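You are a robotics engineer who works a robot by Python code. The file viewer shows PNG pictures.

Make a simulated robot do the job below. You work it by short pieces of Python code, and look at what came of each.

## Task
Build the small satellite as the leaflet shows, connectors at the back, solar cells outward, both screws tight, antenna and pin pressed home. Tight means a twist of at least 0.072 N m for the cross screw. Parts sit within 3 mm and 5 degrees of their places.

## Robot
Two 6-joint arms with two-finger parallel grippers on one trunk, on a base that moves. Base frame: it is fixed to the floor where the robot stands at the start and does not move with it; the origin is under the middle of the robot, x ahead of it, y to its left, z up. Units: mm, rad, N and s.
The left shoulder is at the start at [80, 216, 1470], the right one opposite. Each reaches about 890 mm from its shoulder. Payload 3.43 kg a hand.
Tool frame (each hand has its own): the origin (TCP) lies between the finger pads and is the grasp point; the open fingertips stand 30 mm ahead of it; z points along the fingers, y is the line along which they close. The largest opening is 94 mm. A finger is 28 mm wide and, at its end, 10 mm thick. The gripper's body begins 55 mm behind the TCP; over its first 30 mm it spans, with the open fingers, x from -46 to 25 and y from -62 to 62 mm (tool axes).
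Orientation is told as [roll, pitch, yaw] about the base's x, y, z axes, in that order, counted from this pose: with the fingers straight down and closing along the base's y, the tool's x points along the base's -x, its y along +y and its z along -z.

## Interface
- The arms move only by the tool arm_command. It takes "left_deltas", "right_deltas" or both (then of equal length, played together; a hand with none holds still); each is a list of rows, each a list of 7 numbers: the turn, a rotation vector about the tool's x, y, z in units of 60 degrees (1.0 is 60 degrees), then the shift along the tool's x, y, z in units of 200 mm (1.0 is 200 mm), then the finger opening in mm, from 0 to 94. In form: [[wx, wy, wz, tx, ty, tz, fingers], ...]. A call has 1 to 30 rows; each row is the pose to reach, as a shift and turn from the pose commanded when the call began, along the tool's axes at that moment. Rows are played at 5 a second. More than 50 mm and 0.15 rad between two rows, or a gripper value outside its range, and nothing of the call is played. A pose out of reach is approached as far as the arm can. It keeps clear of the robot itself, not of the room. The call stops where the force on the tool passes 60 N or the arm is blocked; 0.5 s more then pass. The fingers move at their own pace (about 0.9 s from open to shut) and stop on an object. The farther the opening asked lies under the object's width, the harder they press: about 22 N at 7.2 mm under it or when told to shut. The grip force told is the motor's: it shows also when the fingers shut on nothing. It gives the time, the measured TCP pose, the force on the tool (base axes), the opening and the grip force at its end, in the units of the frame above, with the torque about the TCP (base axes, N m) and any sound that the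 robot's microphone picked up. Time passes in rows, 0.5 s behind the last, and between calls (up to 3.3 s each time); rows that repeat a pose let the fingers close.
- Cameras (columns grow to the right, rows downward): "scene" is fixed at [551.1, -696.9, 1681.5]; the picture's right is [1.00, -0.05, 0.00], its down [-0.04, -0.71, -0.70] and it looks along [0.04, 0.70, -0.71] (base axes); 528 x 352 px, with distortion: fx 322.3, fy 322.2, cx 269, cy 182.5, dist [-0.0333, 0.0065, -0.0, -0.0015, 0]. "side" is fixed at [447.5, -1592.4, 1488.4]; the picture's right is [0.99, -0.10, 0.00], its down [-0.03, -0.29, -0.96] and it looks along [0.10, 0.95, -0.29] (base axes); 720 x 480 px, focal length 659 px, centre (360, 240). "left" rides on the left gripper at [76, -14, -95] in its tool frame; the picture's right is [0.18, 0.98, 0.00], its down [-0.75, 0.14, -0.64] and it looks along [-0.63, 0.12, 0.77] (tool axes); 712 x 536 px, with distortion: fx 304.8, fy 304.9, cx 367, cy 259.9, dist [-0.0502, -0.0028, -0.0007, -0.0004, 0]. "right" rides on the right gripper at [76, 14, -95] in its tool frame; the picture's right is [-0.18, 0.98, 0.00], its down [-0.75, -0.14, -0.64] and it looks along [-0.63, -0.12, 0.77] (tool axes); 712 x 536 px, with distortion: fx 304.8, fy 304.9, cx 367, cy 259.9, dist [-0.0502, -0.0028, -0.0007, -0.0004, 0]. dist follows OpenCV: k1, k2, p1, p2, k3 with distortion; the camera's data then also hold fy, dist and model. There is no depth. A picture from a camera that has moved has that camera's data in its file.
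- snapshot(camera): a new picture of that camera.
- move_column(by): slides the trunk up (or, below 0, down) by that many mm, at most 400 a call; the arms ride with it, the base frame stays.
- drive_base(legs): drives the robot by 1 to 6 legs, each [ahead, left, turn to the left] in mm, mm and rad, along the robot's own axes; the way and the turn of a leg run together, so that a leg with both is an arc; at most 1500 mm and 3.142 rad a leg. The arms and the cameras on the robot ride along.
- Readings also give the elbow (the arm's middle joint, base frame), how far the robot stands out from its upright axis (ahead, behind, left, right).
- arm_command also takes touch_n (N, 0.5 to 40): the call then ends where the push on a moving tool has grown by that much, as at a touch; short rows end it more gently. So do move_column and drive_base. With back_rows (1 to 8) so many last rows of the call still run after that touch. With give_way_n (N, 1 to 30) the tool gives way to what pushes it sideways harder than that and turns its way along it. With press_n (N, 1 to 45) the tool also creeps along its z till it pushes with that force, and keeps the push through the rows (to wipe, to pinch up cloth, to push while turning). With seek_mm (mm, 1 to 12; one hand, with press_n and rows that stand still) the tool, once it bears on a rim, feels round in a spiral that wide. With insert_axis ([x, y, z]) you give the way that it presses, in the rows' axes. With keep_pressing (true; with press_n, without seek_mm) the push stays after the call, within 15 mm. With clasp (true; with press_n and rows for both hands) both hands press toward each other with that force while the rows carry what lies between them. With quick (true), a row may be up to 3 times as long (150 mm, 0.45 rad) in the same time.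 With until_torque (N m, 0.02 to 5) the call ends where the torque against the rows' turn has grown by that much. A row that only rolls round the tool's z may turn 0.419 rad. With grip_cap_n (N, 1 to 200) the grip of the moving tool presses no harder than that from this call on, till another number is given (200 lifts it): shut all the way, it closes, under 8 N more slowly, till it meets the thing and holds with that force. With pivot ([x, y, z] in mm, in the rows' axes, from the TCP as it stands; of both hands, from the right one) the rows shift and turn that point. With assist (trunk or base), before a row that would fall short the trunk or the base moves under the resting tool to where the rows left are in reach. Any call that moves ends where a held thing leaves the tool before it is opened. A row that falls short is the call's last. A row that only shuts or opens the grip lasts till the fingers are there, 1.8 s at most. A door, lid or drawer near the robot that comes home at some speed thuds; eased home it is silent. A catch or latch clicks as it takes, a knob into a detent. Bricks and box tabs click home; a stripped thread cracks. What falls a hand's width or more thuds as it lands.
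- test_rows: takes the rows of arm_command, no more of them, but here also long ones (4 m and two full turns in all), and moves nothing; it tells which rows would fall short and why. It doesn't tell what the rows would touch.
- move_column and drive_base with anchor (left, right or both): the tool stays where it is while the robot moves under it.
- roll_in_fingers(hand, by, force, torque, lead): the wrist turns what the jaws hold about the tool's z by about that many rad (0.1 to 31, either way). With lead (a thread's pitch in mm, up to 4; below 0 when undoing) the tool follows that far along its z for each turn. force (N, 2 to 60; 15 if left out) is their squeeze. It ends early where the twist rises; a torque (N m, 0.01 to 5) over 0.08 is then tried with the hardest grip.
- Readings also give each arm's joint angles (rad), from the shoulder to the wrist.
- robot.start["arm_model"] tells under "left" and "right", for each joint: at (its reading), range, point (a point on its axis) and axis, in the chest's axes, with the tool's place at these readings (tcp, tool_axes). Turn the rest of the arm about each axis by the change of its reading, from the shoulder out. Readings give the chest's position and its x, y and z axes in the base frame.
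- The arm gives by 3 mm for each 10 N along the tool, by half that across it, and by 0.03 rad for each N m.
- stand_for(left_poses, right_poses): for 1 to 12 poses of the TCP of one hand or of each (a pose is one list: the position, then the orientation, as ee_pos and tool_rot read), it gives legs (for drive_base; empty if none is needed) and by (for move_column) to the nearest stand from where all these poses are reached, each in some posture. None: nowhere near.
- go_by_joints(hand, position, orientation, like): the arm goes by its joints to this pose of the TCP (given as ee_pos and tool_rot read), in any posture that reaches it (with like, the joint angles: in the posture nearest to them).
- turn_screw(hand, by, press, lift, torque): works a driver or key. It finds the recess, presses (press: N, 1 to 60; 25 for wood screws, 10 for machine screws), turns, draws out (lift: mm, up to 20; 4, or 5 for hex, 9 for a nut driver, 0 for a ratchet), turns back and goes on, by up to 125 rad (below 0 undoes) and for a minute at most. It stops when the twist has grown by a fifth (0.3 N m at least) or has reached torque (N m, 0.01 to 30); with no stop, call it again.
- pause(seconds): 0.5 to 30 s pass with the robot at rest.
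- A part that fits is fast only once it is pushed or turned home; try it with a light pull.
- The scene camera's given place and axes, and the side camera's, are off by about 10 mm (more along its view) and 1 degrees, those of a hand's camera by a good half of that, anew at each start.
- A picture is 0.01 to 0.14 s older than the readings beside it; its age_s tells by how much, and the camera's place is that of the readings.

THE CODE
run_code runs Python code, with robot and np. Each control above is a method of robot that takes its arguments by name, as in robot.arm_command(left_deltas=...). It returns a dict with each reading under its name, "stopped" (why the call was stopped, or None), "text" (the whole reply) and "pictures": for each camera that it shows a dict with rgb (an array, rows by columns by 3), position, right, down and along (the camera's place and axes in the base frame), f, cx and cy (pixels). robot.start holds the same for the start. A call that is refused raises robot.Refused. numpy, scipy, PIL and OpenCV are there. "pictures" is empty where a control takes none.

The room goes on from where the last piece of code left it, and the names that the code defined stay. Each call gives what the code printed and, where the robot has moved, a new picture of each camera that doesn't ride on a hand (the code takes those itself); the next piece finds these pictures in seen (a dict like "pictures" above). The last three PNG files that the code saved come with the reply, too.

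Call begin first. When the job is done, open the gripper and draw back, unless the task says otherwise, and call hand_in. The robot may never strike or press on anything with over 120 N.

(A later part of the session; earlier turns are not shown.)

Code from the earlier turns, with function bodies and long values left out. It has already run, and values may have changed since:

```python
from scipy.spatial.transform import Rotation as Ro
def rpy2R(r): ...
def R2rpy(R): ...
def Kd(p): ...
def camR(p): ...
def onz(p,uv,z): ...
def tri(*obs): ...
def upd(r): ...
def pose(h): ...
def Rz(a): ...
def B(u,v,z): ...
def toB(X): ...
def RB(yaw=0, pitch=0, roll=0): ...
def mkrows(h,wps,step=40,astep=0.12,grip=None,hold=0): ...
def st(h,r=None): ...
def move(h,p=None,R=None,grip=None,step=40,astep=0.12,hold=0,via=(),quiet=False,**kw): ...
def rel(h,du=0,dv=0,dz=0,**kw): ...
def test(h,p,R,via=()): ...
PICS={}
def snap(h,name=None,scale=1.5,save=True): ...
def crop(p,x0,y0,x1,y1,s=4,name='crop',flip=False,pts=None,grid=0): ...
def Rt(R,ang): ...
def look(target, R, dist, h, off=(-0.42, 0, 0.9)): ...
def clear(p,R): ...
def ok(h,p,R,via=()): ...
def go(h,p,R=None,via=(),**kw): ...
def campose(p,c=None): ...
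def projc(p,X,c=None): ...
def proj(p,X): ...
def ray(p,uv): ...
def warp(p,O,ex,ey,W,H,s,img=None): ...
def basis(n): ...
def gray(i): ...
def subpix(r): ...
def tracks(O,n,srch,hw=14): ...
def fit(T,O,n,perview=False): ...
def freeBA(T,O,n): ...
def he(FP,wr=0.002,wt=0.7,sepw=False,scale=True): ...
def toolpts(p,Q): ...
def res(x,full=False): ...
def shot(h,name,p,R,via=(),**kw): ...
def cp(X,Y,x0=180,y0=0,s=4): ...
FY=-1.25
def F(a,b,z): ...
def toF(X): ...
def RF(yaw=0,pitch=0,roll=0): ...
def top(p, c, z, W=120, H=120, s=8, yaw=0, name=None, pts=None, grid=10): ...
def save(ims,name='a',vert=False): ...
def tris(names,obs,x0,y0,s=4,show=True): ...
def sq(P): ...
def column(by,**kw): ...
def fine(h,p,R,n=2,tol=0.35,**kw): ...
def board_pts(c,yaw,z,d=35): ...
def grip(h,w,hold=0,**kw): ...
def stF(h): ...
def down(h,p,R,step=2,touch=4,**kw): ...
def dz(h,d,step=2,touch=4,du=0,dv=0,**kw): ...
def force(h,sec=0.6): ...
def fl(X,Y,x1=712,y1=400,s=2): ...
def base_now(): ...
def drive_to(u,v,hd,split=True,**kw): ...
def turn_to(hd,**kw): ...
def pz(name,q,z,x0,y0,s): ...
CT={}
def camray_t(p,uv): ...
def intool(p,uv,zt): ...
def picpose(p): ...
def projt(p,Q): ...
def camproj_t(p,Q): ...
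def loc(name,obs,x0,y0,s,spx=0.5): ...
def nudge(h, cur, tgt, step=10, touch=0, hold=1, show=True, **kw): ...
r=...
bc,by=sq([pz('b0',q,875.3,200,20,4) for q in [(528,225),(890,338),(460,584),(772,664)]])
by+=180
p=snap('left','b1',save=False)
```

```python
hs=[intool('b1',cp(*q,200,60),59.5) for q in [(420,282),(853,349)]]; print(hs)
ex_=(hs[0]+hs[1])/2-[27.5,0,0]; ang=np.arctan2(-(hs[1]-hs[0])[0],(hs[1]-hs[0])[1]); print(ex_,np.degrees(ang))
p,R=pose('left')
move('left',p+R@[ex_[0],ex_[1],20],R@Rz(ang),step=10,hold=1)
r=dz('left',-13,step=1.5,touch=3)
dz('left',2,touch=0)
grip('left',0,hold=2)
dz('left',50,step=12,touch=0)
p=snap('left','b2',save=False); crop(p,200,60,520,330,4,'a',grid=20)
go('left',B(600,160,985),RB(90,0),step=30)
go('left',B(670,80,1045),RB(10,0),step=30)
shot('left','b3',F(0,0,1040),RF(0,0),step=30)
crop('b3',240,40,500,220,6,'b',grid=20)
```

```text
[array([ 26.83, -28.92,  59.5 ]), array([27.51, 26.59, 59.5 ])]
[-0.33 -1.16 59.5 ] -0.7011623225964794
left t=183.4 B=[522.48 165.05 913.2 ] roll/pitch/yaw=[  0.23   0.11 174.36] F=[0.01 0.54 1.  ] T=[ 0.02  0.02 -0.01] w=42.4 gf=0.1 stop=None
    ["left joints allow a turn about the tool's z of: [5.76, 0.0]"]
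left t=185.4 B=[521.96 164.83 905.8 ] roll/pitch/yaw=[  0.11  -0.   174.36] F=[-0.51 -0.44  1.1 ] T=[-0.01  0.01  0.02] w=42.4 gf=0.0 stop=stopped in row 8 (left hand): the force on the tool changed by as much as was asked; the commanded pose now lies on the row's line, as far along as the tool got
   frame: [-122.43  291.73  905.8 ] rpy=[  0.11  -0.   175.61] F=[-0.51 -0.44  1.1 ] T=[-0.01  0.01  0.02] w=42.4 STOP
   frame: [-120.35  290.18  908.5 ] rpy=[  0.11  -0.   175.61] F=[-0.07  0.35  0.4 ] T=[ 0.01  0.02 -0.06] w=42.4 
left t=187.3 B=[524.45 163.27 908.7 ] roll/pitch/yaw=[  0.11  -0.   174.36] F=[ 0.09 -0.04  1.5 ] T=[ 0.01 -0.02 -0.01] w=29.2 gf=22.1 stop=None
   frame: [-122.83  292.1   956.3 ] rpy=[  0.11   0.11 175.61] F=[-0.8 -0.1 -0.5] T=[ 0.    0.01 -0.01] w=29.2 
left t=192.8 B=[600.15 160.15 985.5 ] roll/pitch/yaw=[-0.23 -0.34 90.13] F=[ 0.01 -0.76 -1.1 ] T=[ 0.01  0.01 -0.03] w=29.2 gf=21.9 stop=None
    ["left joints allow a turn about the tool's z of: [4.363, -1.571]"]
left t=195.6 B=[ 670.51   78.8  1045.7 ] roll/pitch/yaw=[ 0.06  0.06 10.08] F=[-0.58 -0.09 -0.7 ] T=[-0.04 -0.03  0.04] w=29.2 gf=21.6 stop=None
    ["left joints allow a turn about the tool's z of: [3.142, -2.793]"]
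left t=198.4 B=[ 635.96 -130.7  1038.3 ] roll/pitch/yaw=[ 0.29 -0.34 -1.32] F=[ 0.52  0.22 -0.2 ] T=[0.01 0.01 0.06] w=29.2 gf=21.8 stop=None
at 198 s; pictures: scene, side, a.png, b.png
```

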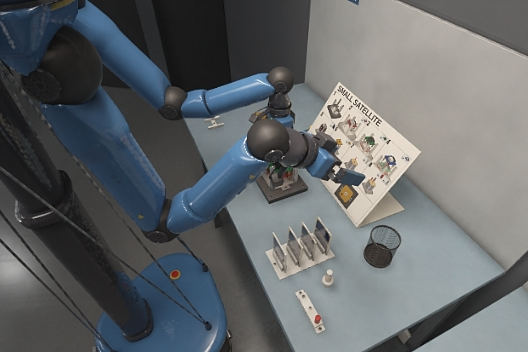

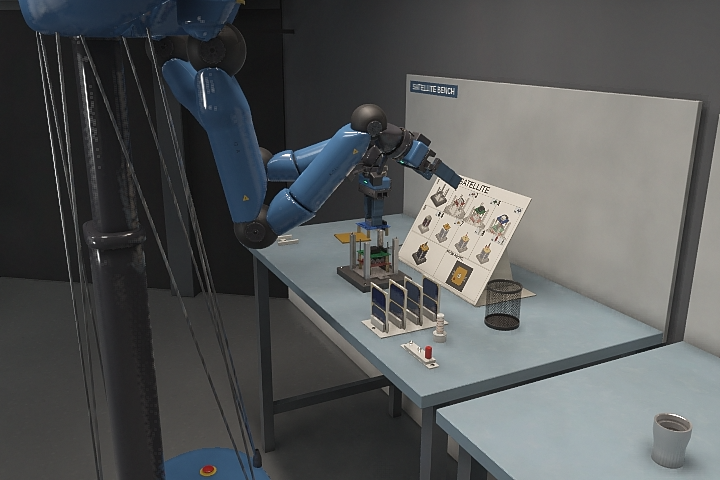

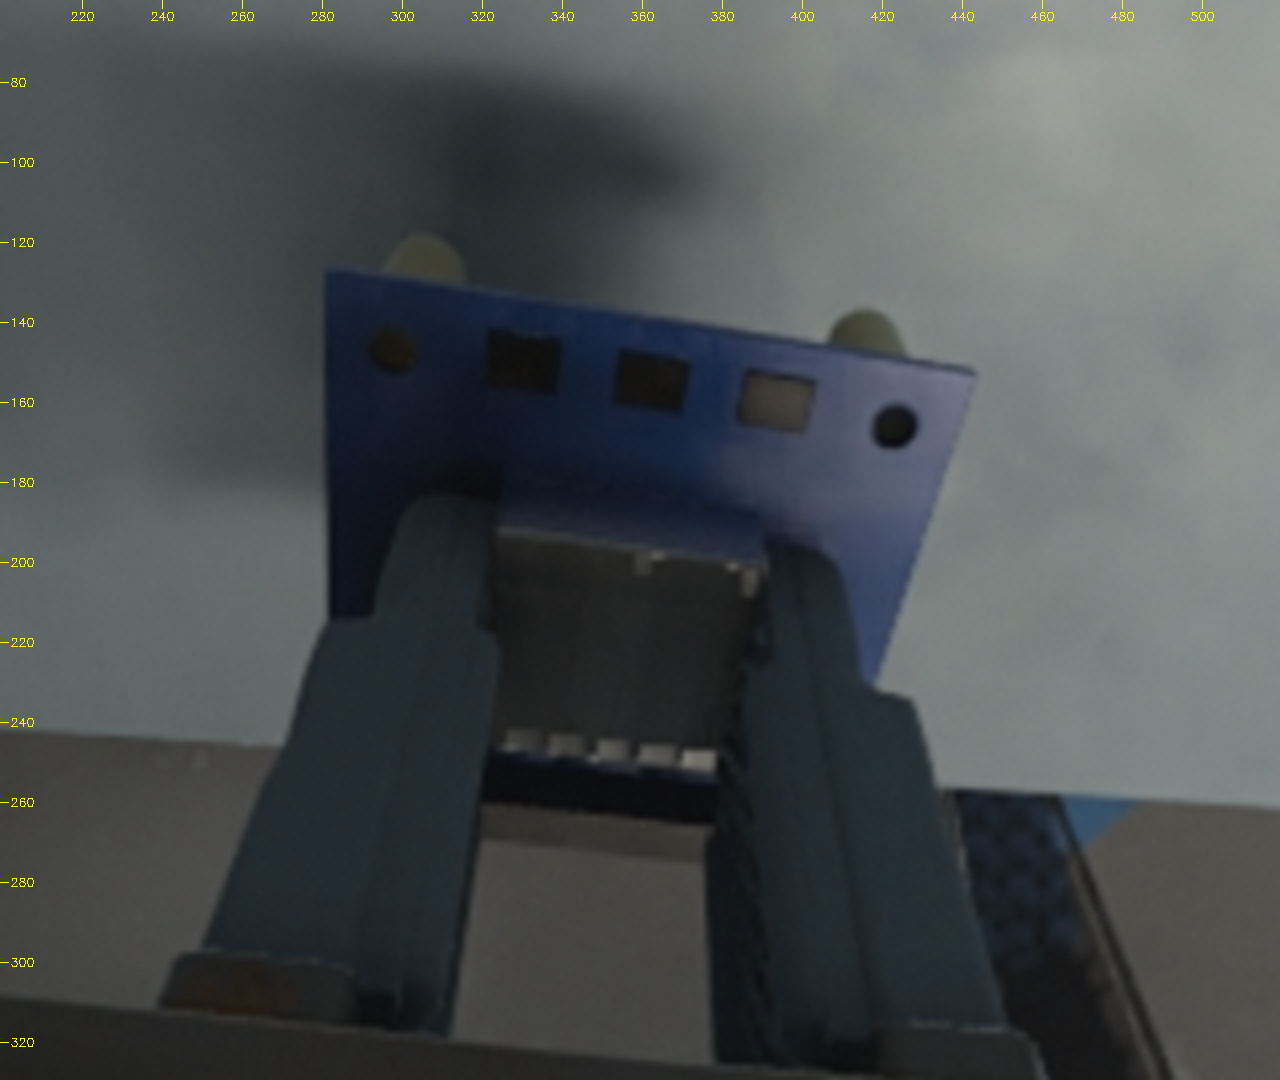

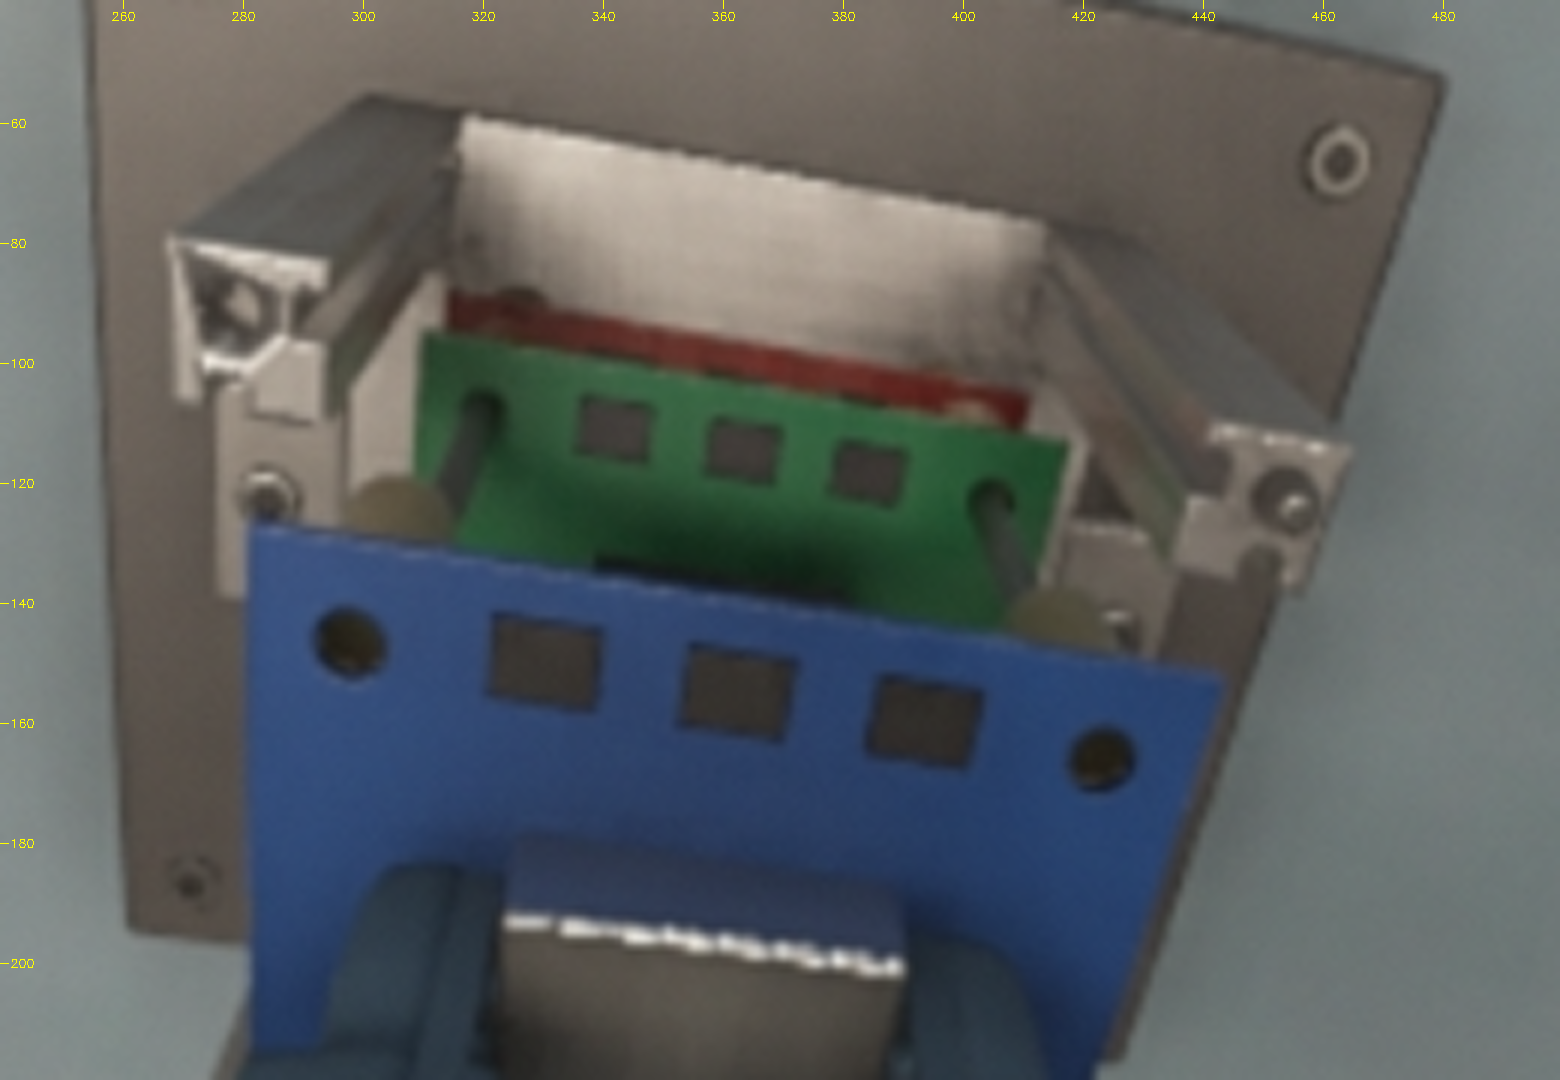

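```python
t,R=loc('b3',{'oFR':(167,237),'oFL':(1353,445),'tabR':(268,500),'sFL':(1339,161),'sBR':(191,885),'pFL':(1296,506)},240,40,6)
for zt in (31.5,32.3,33):
    hb=[intool('b3',cp(*q,240,40,6),zt) for q in [(351,643),(1101,759)]]; print(hb,hb[1][1]-hb[0][1])
hb=[intool('b3',cp(*q,240,40,6),32.3) for q in [(351,643),(1101,759)]]
ox=(hb[0][0]+hb[1][0])/2-27.5; oy=(hb[0][1]+hb[1][1])/2
nudge('left',(t,R),(F(ox-0.3,-oy,1028),RF(0,0)),step=6)
r=dz('left',-26,step=1.5,touch=4)
p=snap('left','b4',save=False); crop('b4',220,60,520,260,5,'b',grid=20)
```

```text
loc [  -2.41   -1.42 1038.07] rpy [ 0.34 -0.37 -0.19] reading [  -2.01   -1.24 1038.3 ] [  -2.54   -1.27 1038.44] res px 0.44
[array([ 28.74, -27.7 ,  31.5 ]), array([29.11, 27.04, 31.5 ])] 54.73780511289452
[array([ 28.43, -27.82,  32.3 ]), array([28.8 , 27.26, 32.3 ])] 55.07752435763106
[array([ 28.16, -27.92,  33.  ]), array([28.53, 27.45, 33.  ])] 55.374778696775536
   frame: [   2.02    1.7  1028.2 ] rpy=[ 0.11  0.06 -0.18] F=[-0.13 -0.05  0.3 ] T=[-0.01  0.    0.03] w=29.2 
   frame: [   2.48    0.67 1003.1 ] rpy=[ 0.11  0.06 -0.18] F=[-0.78 -0.33 -0.7 ] T=[-0.01  0.   -0.02] w=29.2
at 203 s; pictures: scene, side, b.png
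```

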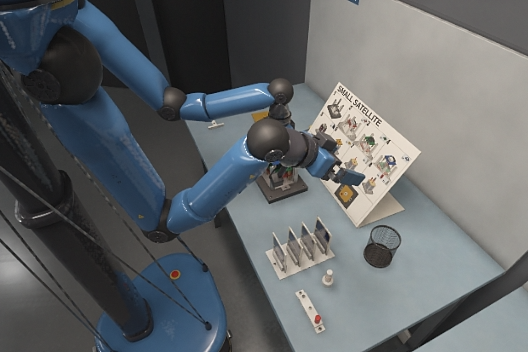

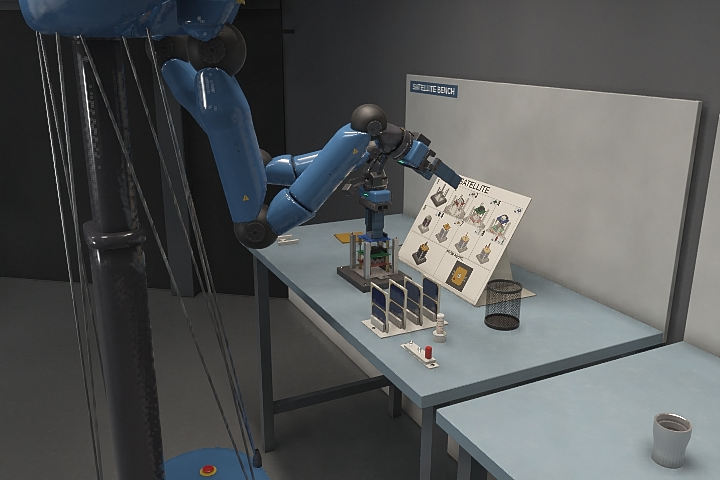

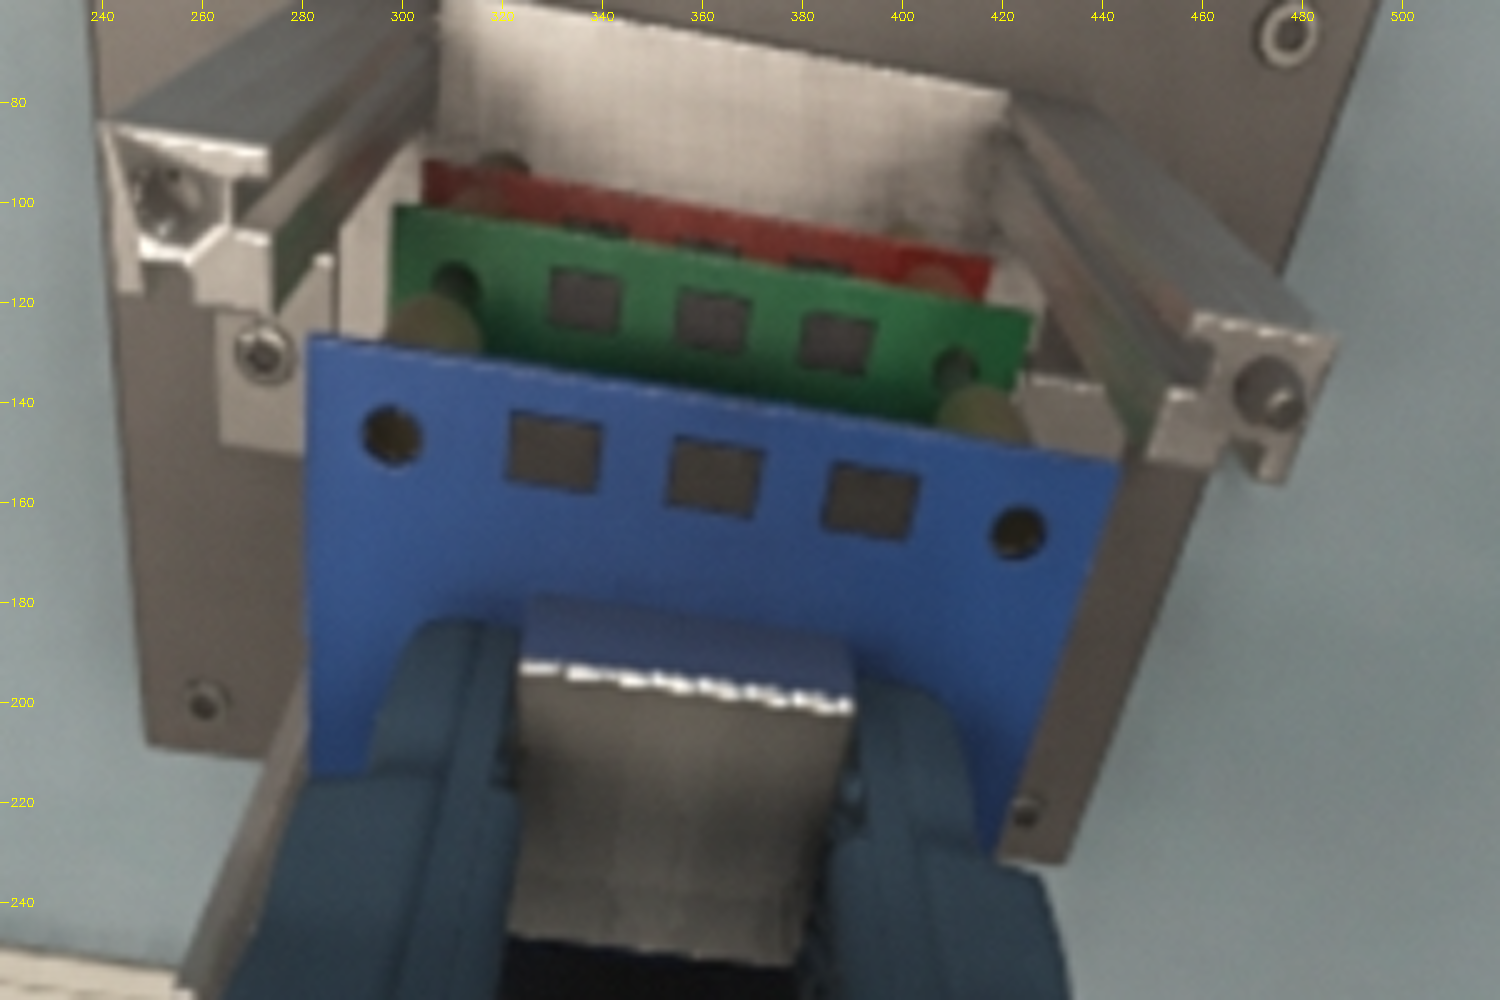

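```python
r=dz('left',-24,step=1.5,touch=5)
for i in range(3): dz('left',-1.4,step=0.7,touch=0)
f=force('left')
dz('left',3.5,step=1.8,touch=0)
grip('left',42)
dz('left',50,step=15,touch=0)
p=snap('left','b5',save=False); crop('b5',220,20,520,300,4,'a',grid=20)
t,R=loc('g7',{'oFR':(188,281),'oFL':(1203,448),'tipFR':(453,475),'tipFL':(917,542),'tabR':(383,382),'tabL':(942,465),'sFL':(1110,160),'sBR':(349,604),'pFL':(1163,506)},130,30,3)
def fixpic(name):
    p=dict(PICS[name]); t,R=p['loc']; o,M=CT[p['cam']]; Mw=R@M
    p.update(position=t+R@o,right=Mw[:,0],down=Mw[:,1],along=Mw[:,2]); p['cam0']=p['cam']; p['cam']='fixed'; return p
q=fixpic('g7')
save([top(q,toB(F(-43,b,0)),972.5,24,24,30,FY,grid=2) for b in (43,-43)],'b')
```

```text
left t=206.6 B=[ 640.44 -128.76  984.9 ] roll/pitch/yaw=[ 0.11  0.06 -1.43] F=[-0.5  0.1  0.6] T=[-0.04  0.07  0.  ] w=29.2 gf=22.0 stop=stopped in row 15 (left hand): the force on the tool changed by as much as was asked; the commanded pose now lies on the row's line, as far along as the tool got
   frame: [  2.42   0.8  984.9 ] rpy=[ 0.11  0.06 -0.18] F=[-0.5  0.1  0.6] T=[-0.04  0.07  0.  ] w=29.2 STOP
   frame: [  2.42   0.8  984.9 ] rpy=[ 0.11  0.06 -0.18] F=[-0.77  0.75  3.2 ] T=[ 0.06  0.03 -0.01] w=29.2 
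   frame: [  2.42   0.8  984.9 ] rpy=[ 0.11  0.06 -0.18] F=[-0.61 -0.18  4.9 ] T=[ 0.02  0.09 -0.04] w=29.2 
   frame: [  2.42   0.8  984.9 ] rpy=[ 0.11  0.06 -0.18] F=[-0.15  0.17  9.6 ] T=[ 0.06  0.16 -0.04] w=29.2 
   frame: [  2.42   0.8  984.9 ] rpy=[ 0.11  0.06 -0.18] F=[-0.65  1.57  9.1 ] T=[ 0.02  0.16 -0.05] w=29.2 
   frame: [  2.42   0.8  984.9 ] rpy=[ 0.11  0.06 -0.18] F=[-1.2   0.49  3.  ] T=[ 0.09  0.08 -0.01] w=29.2 
left t=210.2 B=[ 640.96 -129.08  984.  ] roll/pitch/yaw=[-0.11  0.06 -1.38] F=[ 0.91 -0.16 -0.7 ] T=[-0.02 -0.   -0.01] w=42.5 gf=0.1 stop=None
   frame: [   1.68    0.55 1034.4 ] rpy=[-0.23  0.34 -0.07] F=[ 0.08 -1.12  0.2 ] T=[ 0.04 -0.02 -0.01] w=42.5 
loc [ -1.03   0.44 959.92] rpy [0.11 0.04 0.14] reading [ -1.35   0.75 960.3 ] [ -1.01   0.09 959.44] res px 1.58
at 211 s; pictures: scene, side, a.png, b.png
```

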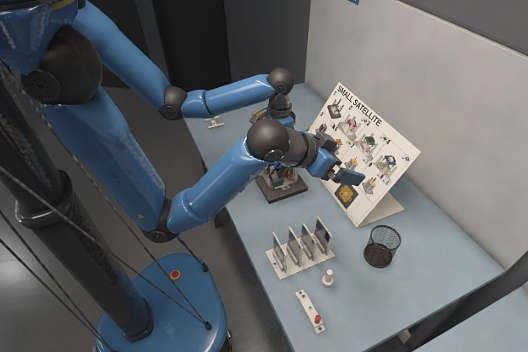

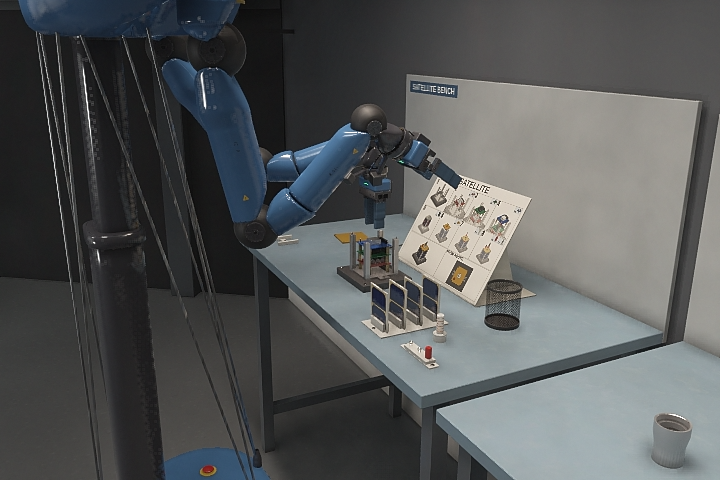

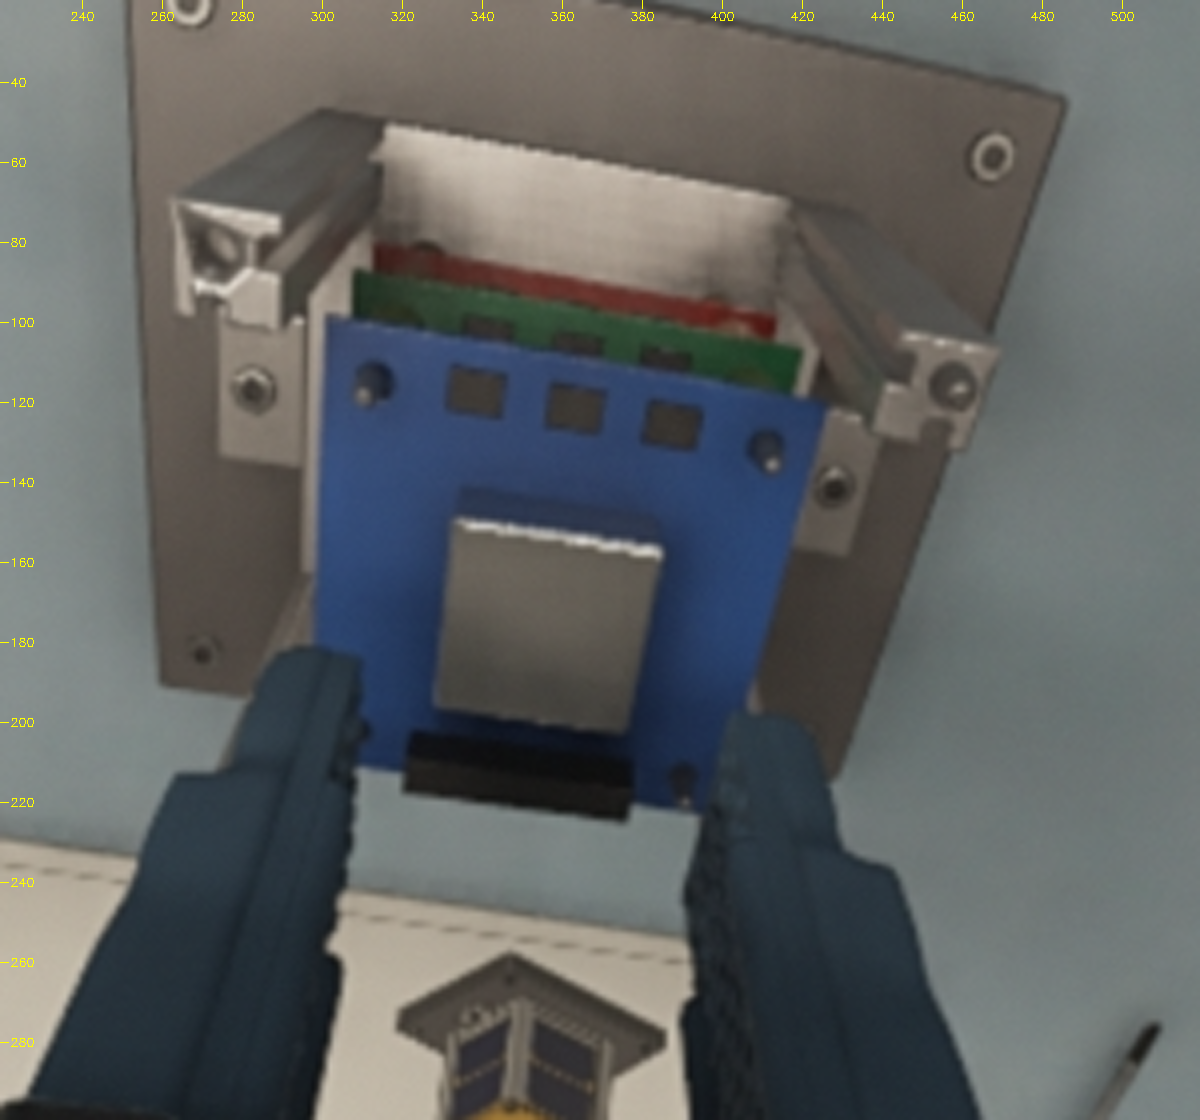

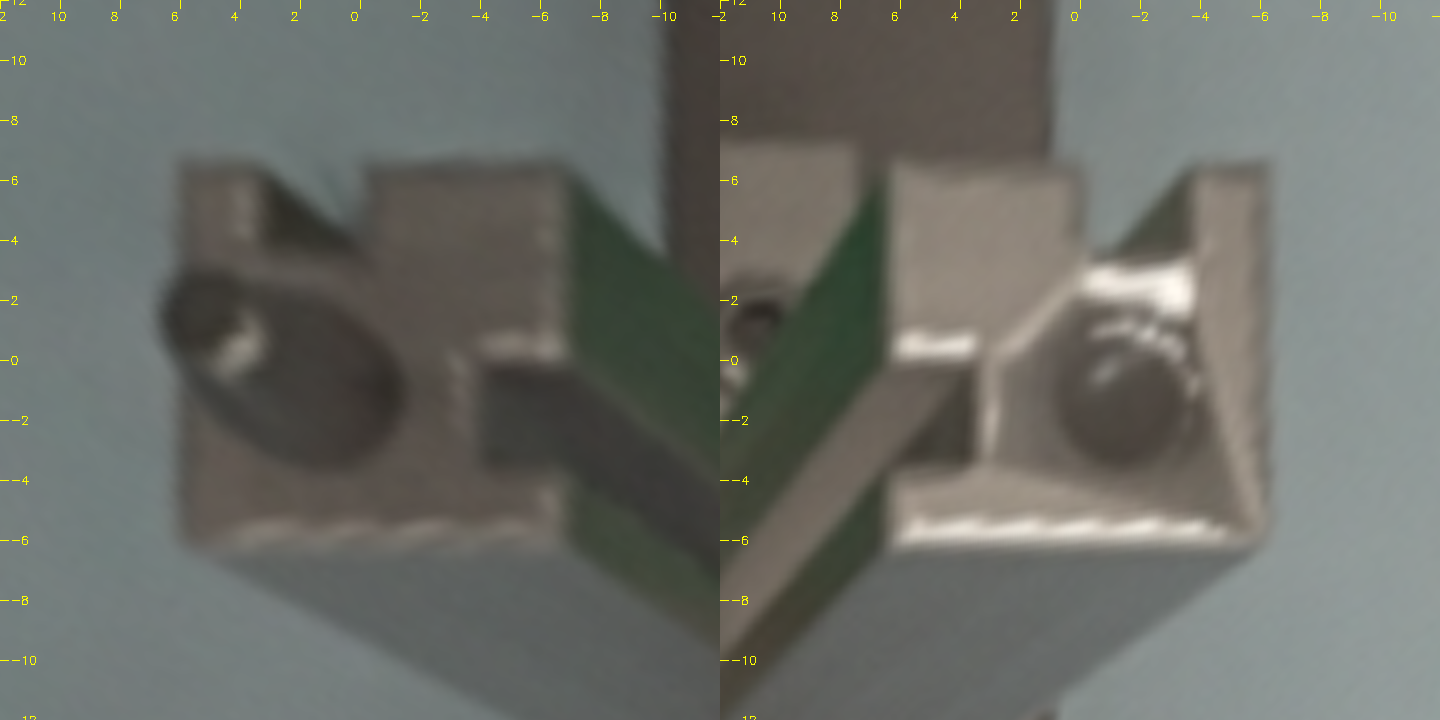

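```python
go('left',B(620,226,1210),RB(0,55),via=[(B(660,0,1070),RB(0,15))])
drive_to(35,-115,0)
column(35)
shot('right','p0',B(560,-425,1050),RB(0,0))
shot('right','p1',B(550,-425,1040),RB(90,0))
shot('right','p2',B(570,-425,1050),RB(-90,0))
crop('p0',160,0,560,340,3,'a',grid=20); crop('p1',130,0,600,340,3,'b',grid=20); crop('p2',130,0,600,340,3,'c',grid=20)
```

```text
left t=214.1 B=[ 620.59  227.22 1210.8 ] roll/pitch/yaw=[ 0.17 54.95 -0.06] F=[-0.5  0.1 -0.2] T=[0.   0.03 0.02] w=42.5 gf=0.1 stop=None
    ["left joints allow a turn about the tool's z of: [2.618, -3.142]"]
base [  34.3 -110.1   -0.2] None
left t=215.6 B=[ 553.7   225.74 1212.4 ] roll/pitch/yaw=[ 0.17 55.12 -0.06] F=[-0.47 -0.35  0.5 ] T=[-0.02 -0.05 -0.02] w=42.5 gf=0.1 stop=None
right t=215.6 B=[ 548.85 -449.95 1213.5 ] roll/pitch/yaw=[ 0.11 55.35 -0.29] F=[-1.07  1.09  0.7 ] T=[ 0.01 -0.04 -0.02] w=94.1 gf=0.1 stop=None
chest [75.3, -89.3, 1503.6] None
right t=219.9 B=[ 561.29 -425.98 1051.3 ] roll/pitch/yaw=[-0.29  0.34  0.23] F=[-0.1 -0.5 -0.5] T=[-0.02  0.04 -0.01] w=94.1 gf=0.1 stop=None
right t=223.6 B=[ 548.84 -425.51 1038.6 ] roll/pitch/yaw=[ 0.34  0.29 89.9 ] F=[ 0.13 -0.48 -0.4 ] T=[-0.04  0.02  0.01] w=94.1 gf=0.0 stop=None
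right t=230.0 B=[ 570.17 -424.12 1052.2 ] roll/pitch/yaw=[ -0.06   0.06 -90.13] F=[-0.15  1.47 -0.8 ] T=[ 0.03 -0.01  0.01] w=94.1 gf=0.1 stop=None
at 230 s; pictures: scene, side, a.png, b.png, c.png
```

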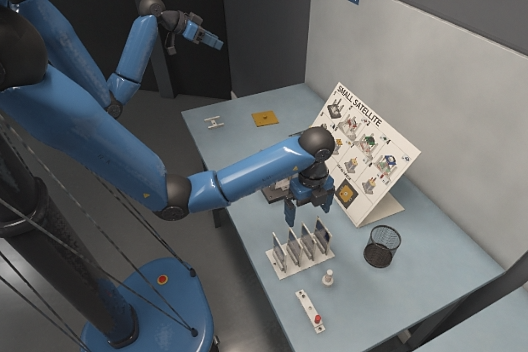

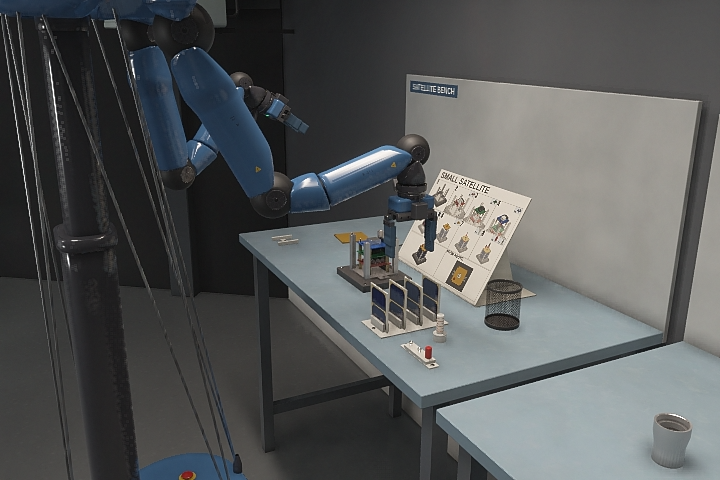

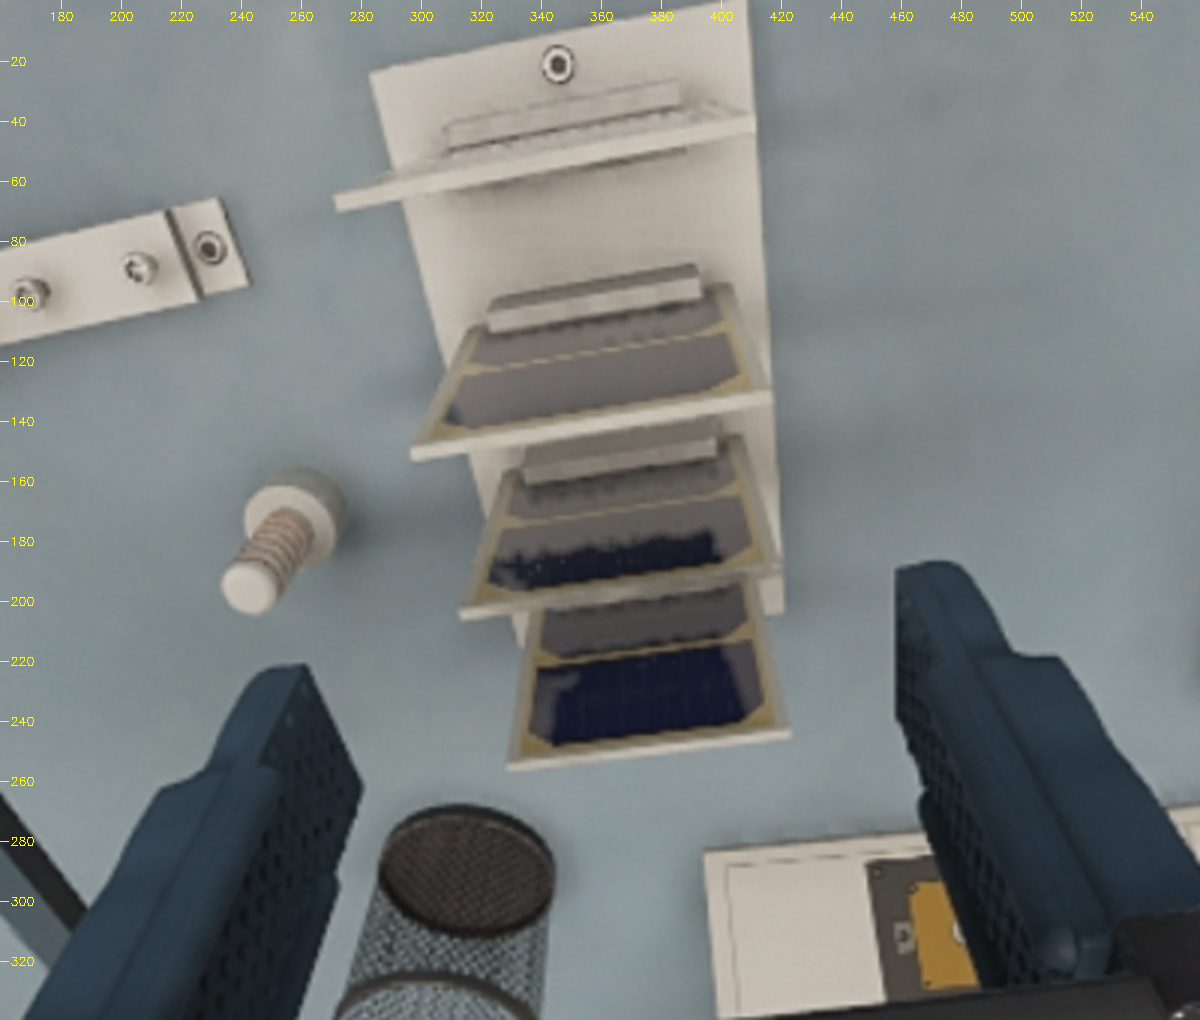

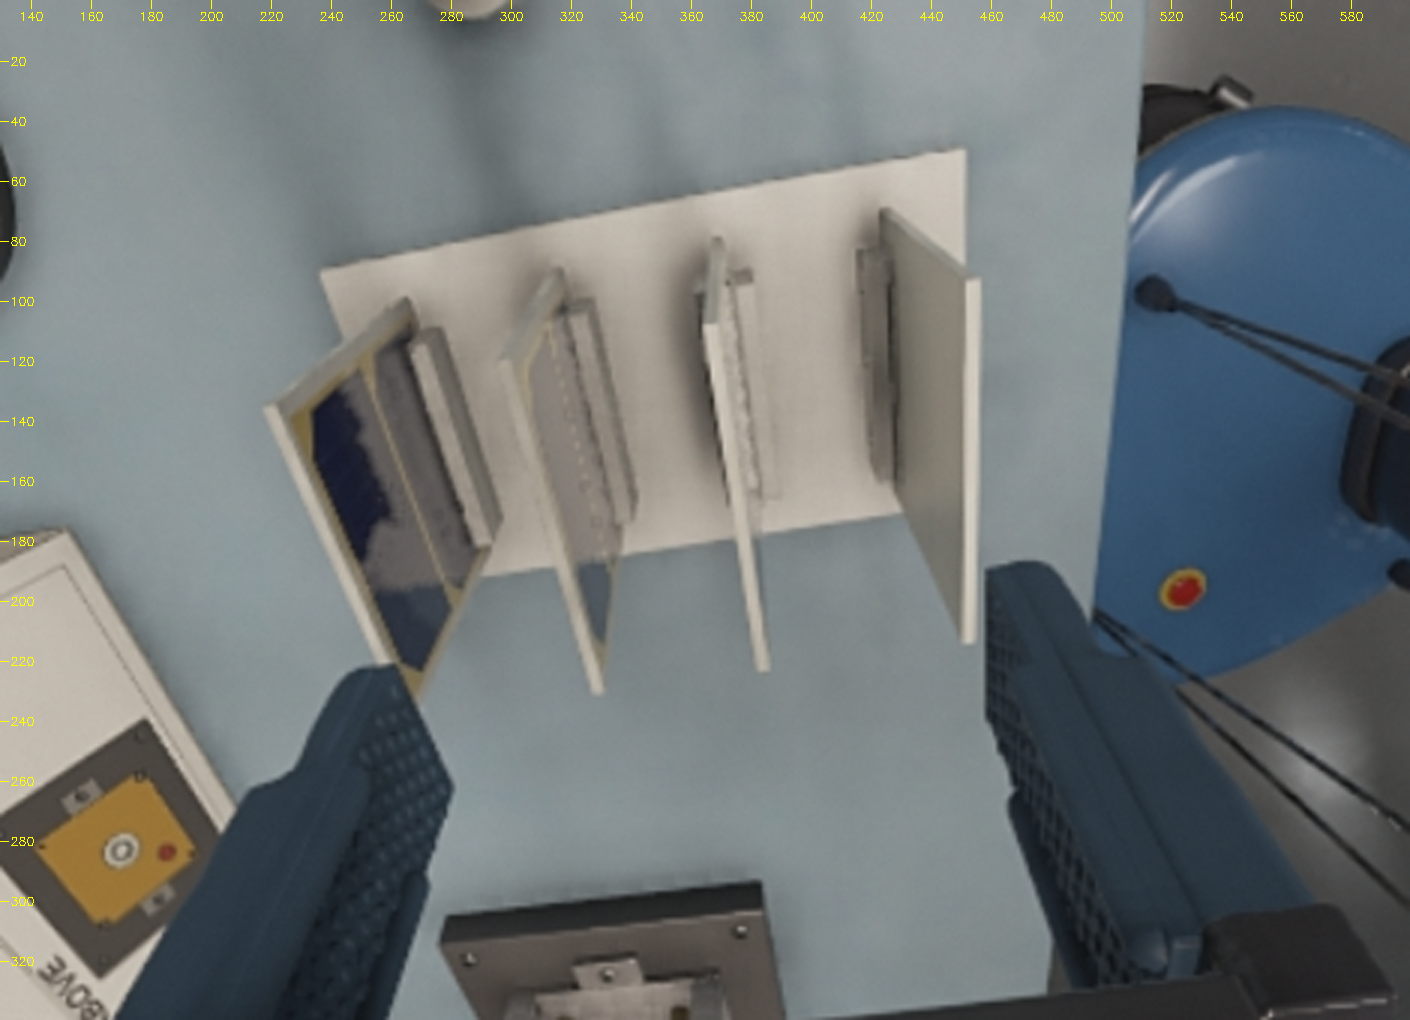

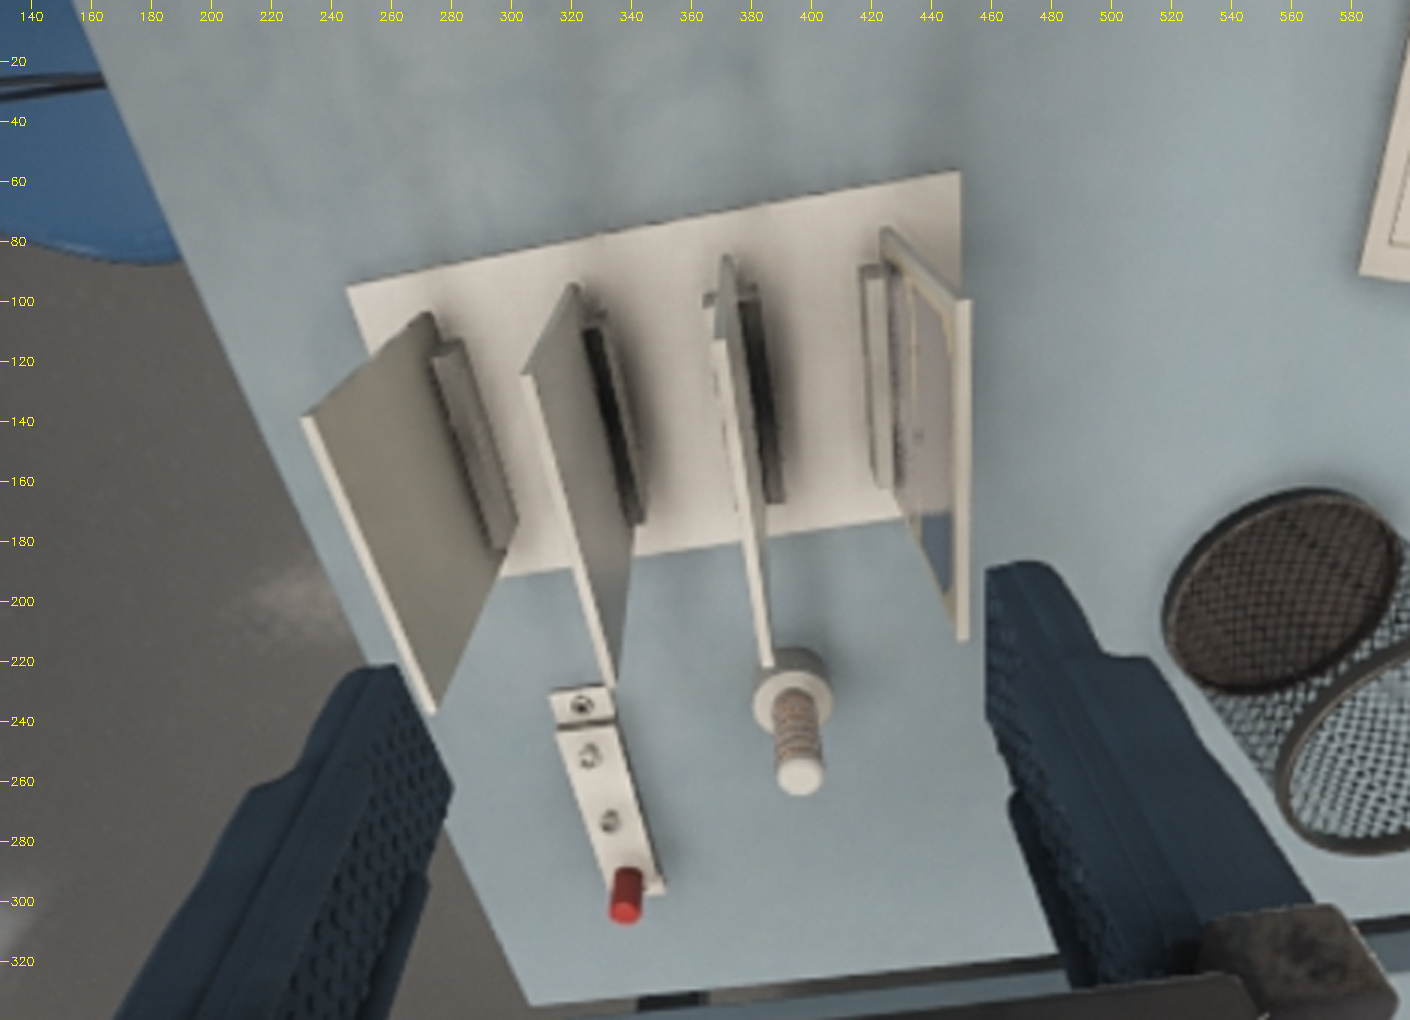

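```python
D={'1R':[(336,203),(973,279),(434,710)],'1L':[(754,123),(968,642),(308,417)],'2R':[(412,454),(711,323),(611,684)],'2L':[(772,396),(763,670),(527,375)],
'3R':[(461,613),(506,362),(767,667)],'3L':[(780,570),(598,692),(720,340)],'4R':[(508,766),(271,408),(962,639)],'4L':[(791,733),None,(963,299)]}
PT={}
for k,v in D.items():
    X,e=tri(*[(PICS[nm],cp(*q,x0,0,3)) for nm,x0,q in zip(['p0','p1','p2'],[160,130,130],v) if q]); PT[k]=toB(X); print(k,PT[k],e)
PAN={}
for i in '1234':
    d=PT[i+'L']-PT[i+'R']; PAN[i]=((PT[i+'L']+PT[i+'R'])/2,np.degrees(np.arctan2(-d[0],d[1]))); print(i,PAN[i],np.linalg.norm(d))
for z in (852,):
    print([pz('p1',q,z,130,0,3) for q in [(885,208),(717,237),(560,268),(405,297)]])
    print([pz('p2',q,z,130,0,3) for q in [(430,312),(574,284),(727,255),(886,227)]])
print('rack corners',[toB(tri((PICS['p1'],cp(*a,130,0,3)),(PICS['p0'],cp(*b,160,0,3)))[0]) for a,b in [((965,150),(369,73))]])
print('screw1',tri((PICS['p0'],cp(140,268,160,0,3)),(PICS['p2'],cp(590,757,130,0,3))))
```

```text
1R [ 490.6  -465.19  949.66] [0.4, 0.9, 0.7]
1L [ 492.18 -387.22  949.88] [0.5, 0.6, 0.7]
2R [ 539.16 -465.89  949.6 ] [0.5, 0.9, 0.4]
2L [ 540.83 -388.01  949.73] [0.5, 0.8, 0.8]
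3R [ 579.08 -466.63  950.54] [0.5, 1.0, 1.1]
3L [ 581.32 -388.91  949.51] [0.3, 0.8, 0.7]
4R [ 627.97 -467.42  950.12] [0.3, 0.9, 1.0]
4L [ 630.16 -389.45  950.19] [0.4, 0.4]
1 (array([ 491.39, -426.2 ,  949.77]), np.float64(-1.1576950440781208)) 77.98757637150757
2 (array([ 540.  , -426.95,  949.66]), np.float64(-1.226483752994244)) 77.90285504931744
3 (array([ 580.2 , -427.77,  950.02]), np.float64(-1.649207219006822)) 77.76588527164614
4 (array([ 629.07, -428.43,  950.16]), np.float64(-1.606721409227977)) 78.00678326296907
[array([ 491.05, -464.37,  852.  ]), array([ 536.67, -465.36,  852.  ]), array([ 580.82, -465.82,  852.  ]), array([ 626.02, -467.13,  852.  ])]
[array([ 494.46, -388.58,  852.  ]), array([ 538.78, -389.46,  852.  ]), array([ 584.03, -390.14,  852.  ]), array([ 629.53, -390.93,  852.  ])]
rack corners [array([ 470.33, -474.42,  854.34])]
screw1 (array([ 672.89, -318.69,  864.98]), [0.3, 0.3])
at 230 s; pictures: none, as the robot has not moved
```

```python
RY=-1.35
go('right',B(600,-428,1030),RB(0,0),grip=22)
go('right',B(628,-428.4,990),RB(90+RY,0),hold=1)
p=snap('right','q0',save=False); crop('q0',240,40,480,300,4,'a',grid=20,pts=camproj_t(p,[(39,0,40),(-39,0,40),(39,0,138)]))
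```

```text
right t=233.2 B=[ 598.95 -428.27 1030.2 ] roll/pitch/yaw=[-0.   -0.11  0.17] F=[-0.54  0.01  0.8 ] T=[-0.01  0.01  0.02] w=21.9 gf=0.1 stop=None
    ["right joints allow a turn about the tool's z of: [3.142, -2.793]"]
right t=236.3 B=[ 628.2  -430.24  989.3 ] roll/pitch/yaw=[-0.29 -0.   88.64] F=[-0.46  0.73 -0.3 ] T=[ 0.01  0.02 -0.03] w=21.9 gf=0.1 stop=None
    ["right joints allow a turn about the tool's z of: [4.712, -1.222]"]
at 236 s; pictures: scene, side, a.png
```

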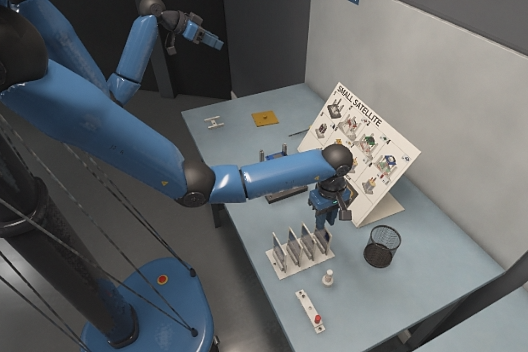

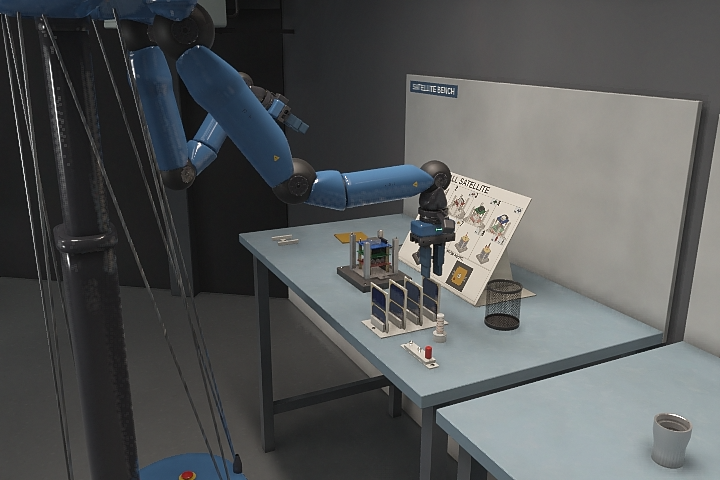

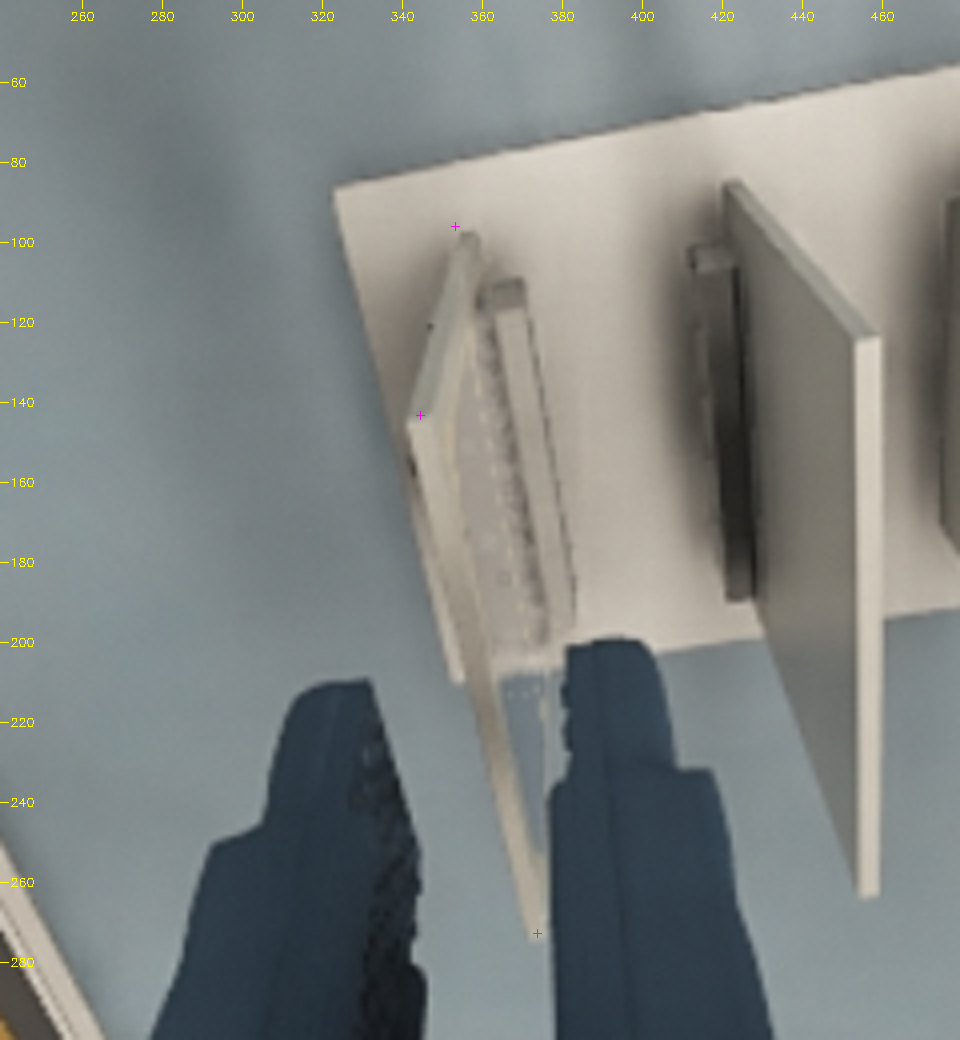

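```python
def tmove(h,x=0,y=0,z=0,rx=0,ry=0,rz=0,step=10,touch=0,show=True,**kw):
    p,R=pose(h); r=move(h,p+R@[x,y,z],R@Ro.from_rotvec(np.radians([rx,ry,rz])).as_matrix(),step=step,quiet=True,**({'touch_n':touch} if touch else {}),**kw)
    if show: stF(h)
    ex=[l for l in r['text'].split('\n') if l and not l.startswith(('t:','left_','right_','trunk travel','robot x','stands out','chest','left joints allow','right joints allow','stopped in row'))]
    if ex: print('   ',ex)
    return r
tmove('right',-1,1,25,touch=5,step=5,grip=14)
grip('right',0,hold=2)
tmove('right',z=-35,step=6,touch=8)
p=snap('right','q1',save=False); crop('q1',280,60,440,260,6,'a',grid=20,pts=camproj_t(p,[(39,0,14),(39,0,112),(0,0,112)]))
```

```text
frame: [  -4.23 -299.    963.2 ] rpy=[-0.23 -0.06 89.77] F=[-0.11  0.26 -0.1 ] T=[0.01 0.01 0.01] w=14.1 
right t=239.2 B=[ 626.82 -429.13  964.2 ] roll/pitch/yaw=[-0.11 -0.   88.69] F=[-0.02  0.22  0.3 ] T=[0.02 0.12 0.04] w=2.1 gf=22.0 stop=None
   frame: [  -3.61 -297.42 1000.1 ] rpy=[-0.34  0.06 89.83] F=[ 0.42 -0.28 -1.2 ] T=[ 0.01 -0.02 -0.01] w=2.1
at 241 s; pictures: scene, side, a.png
```

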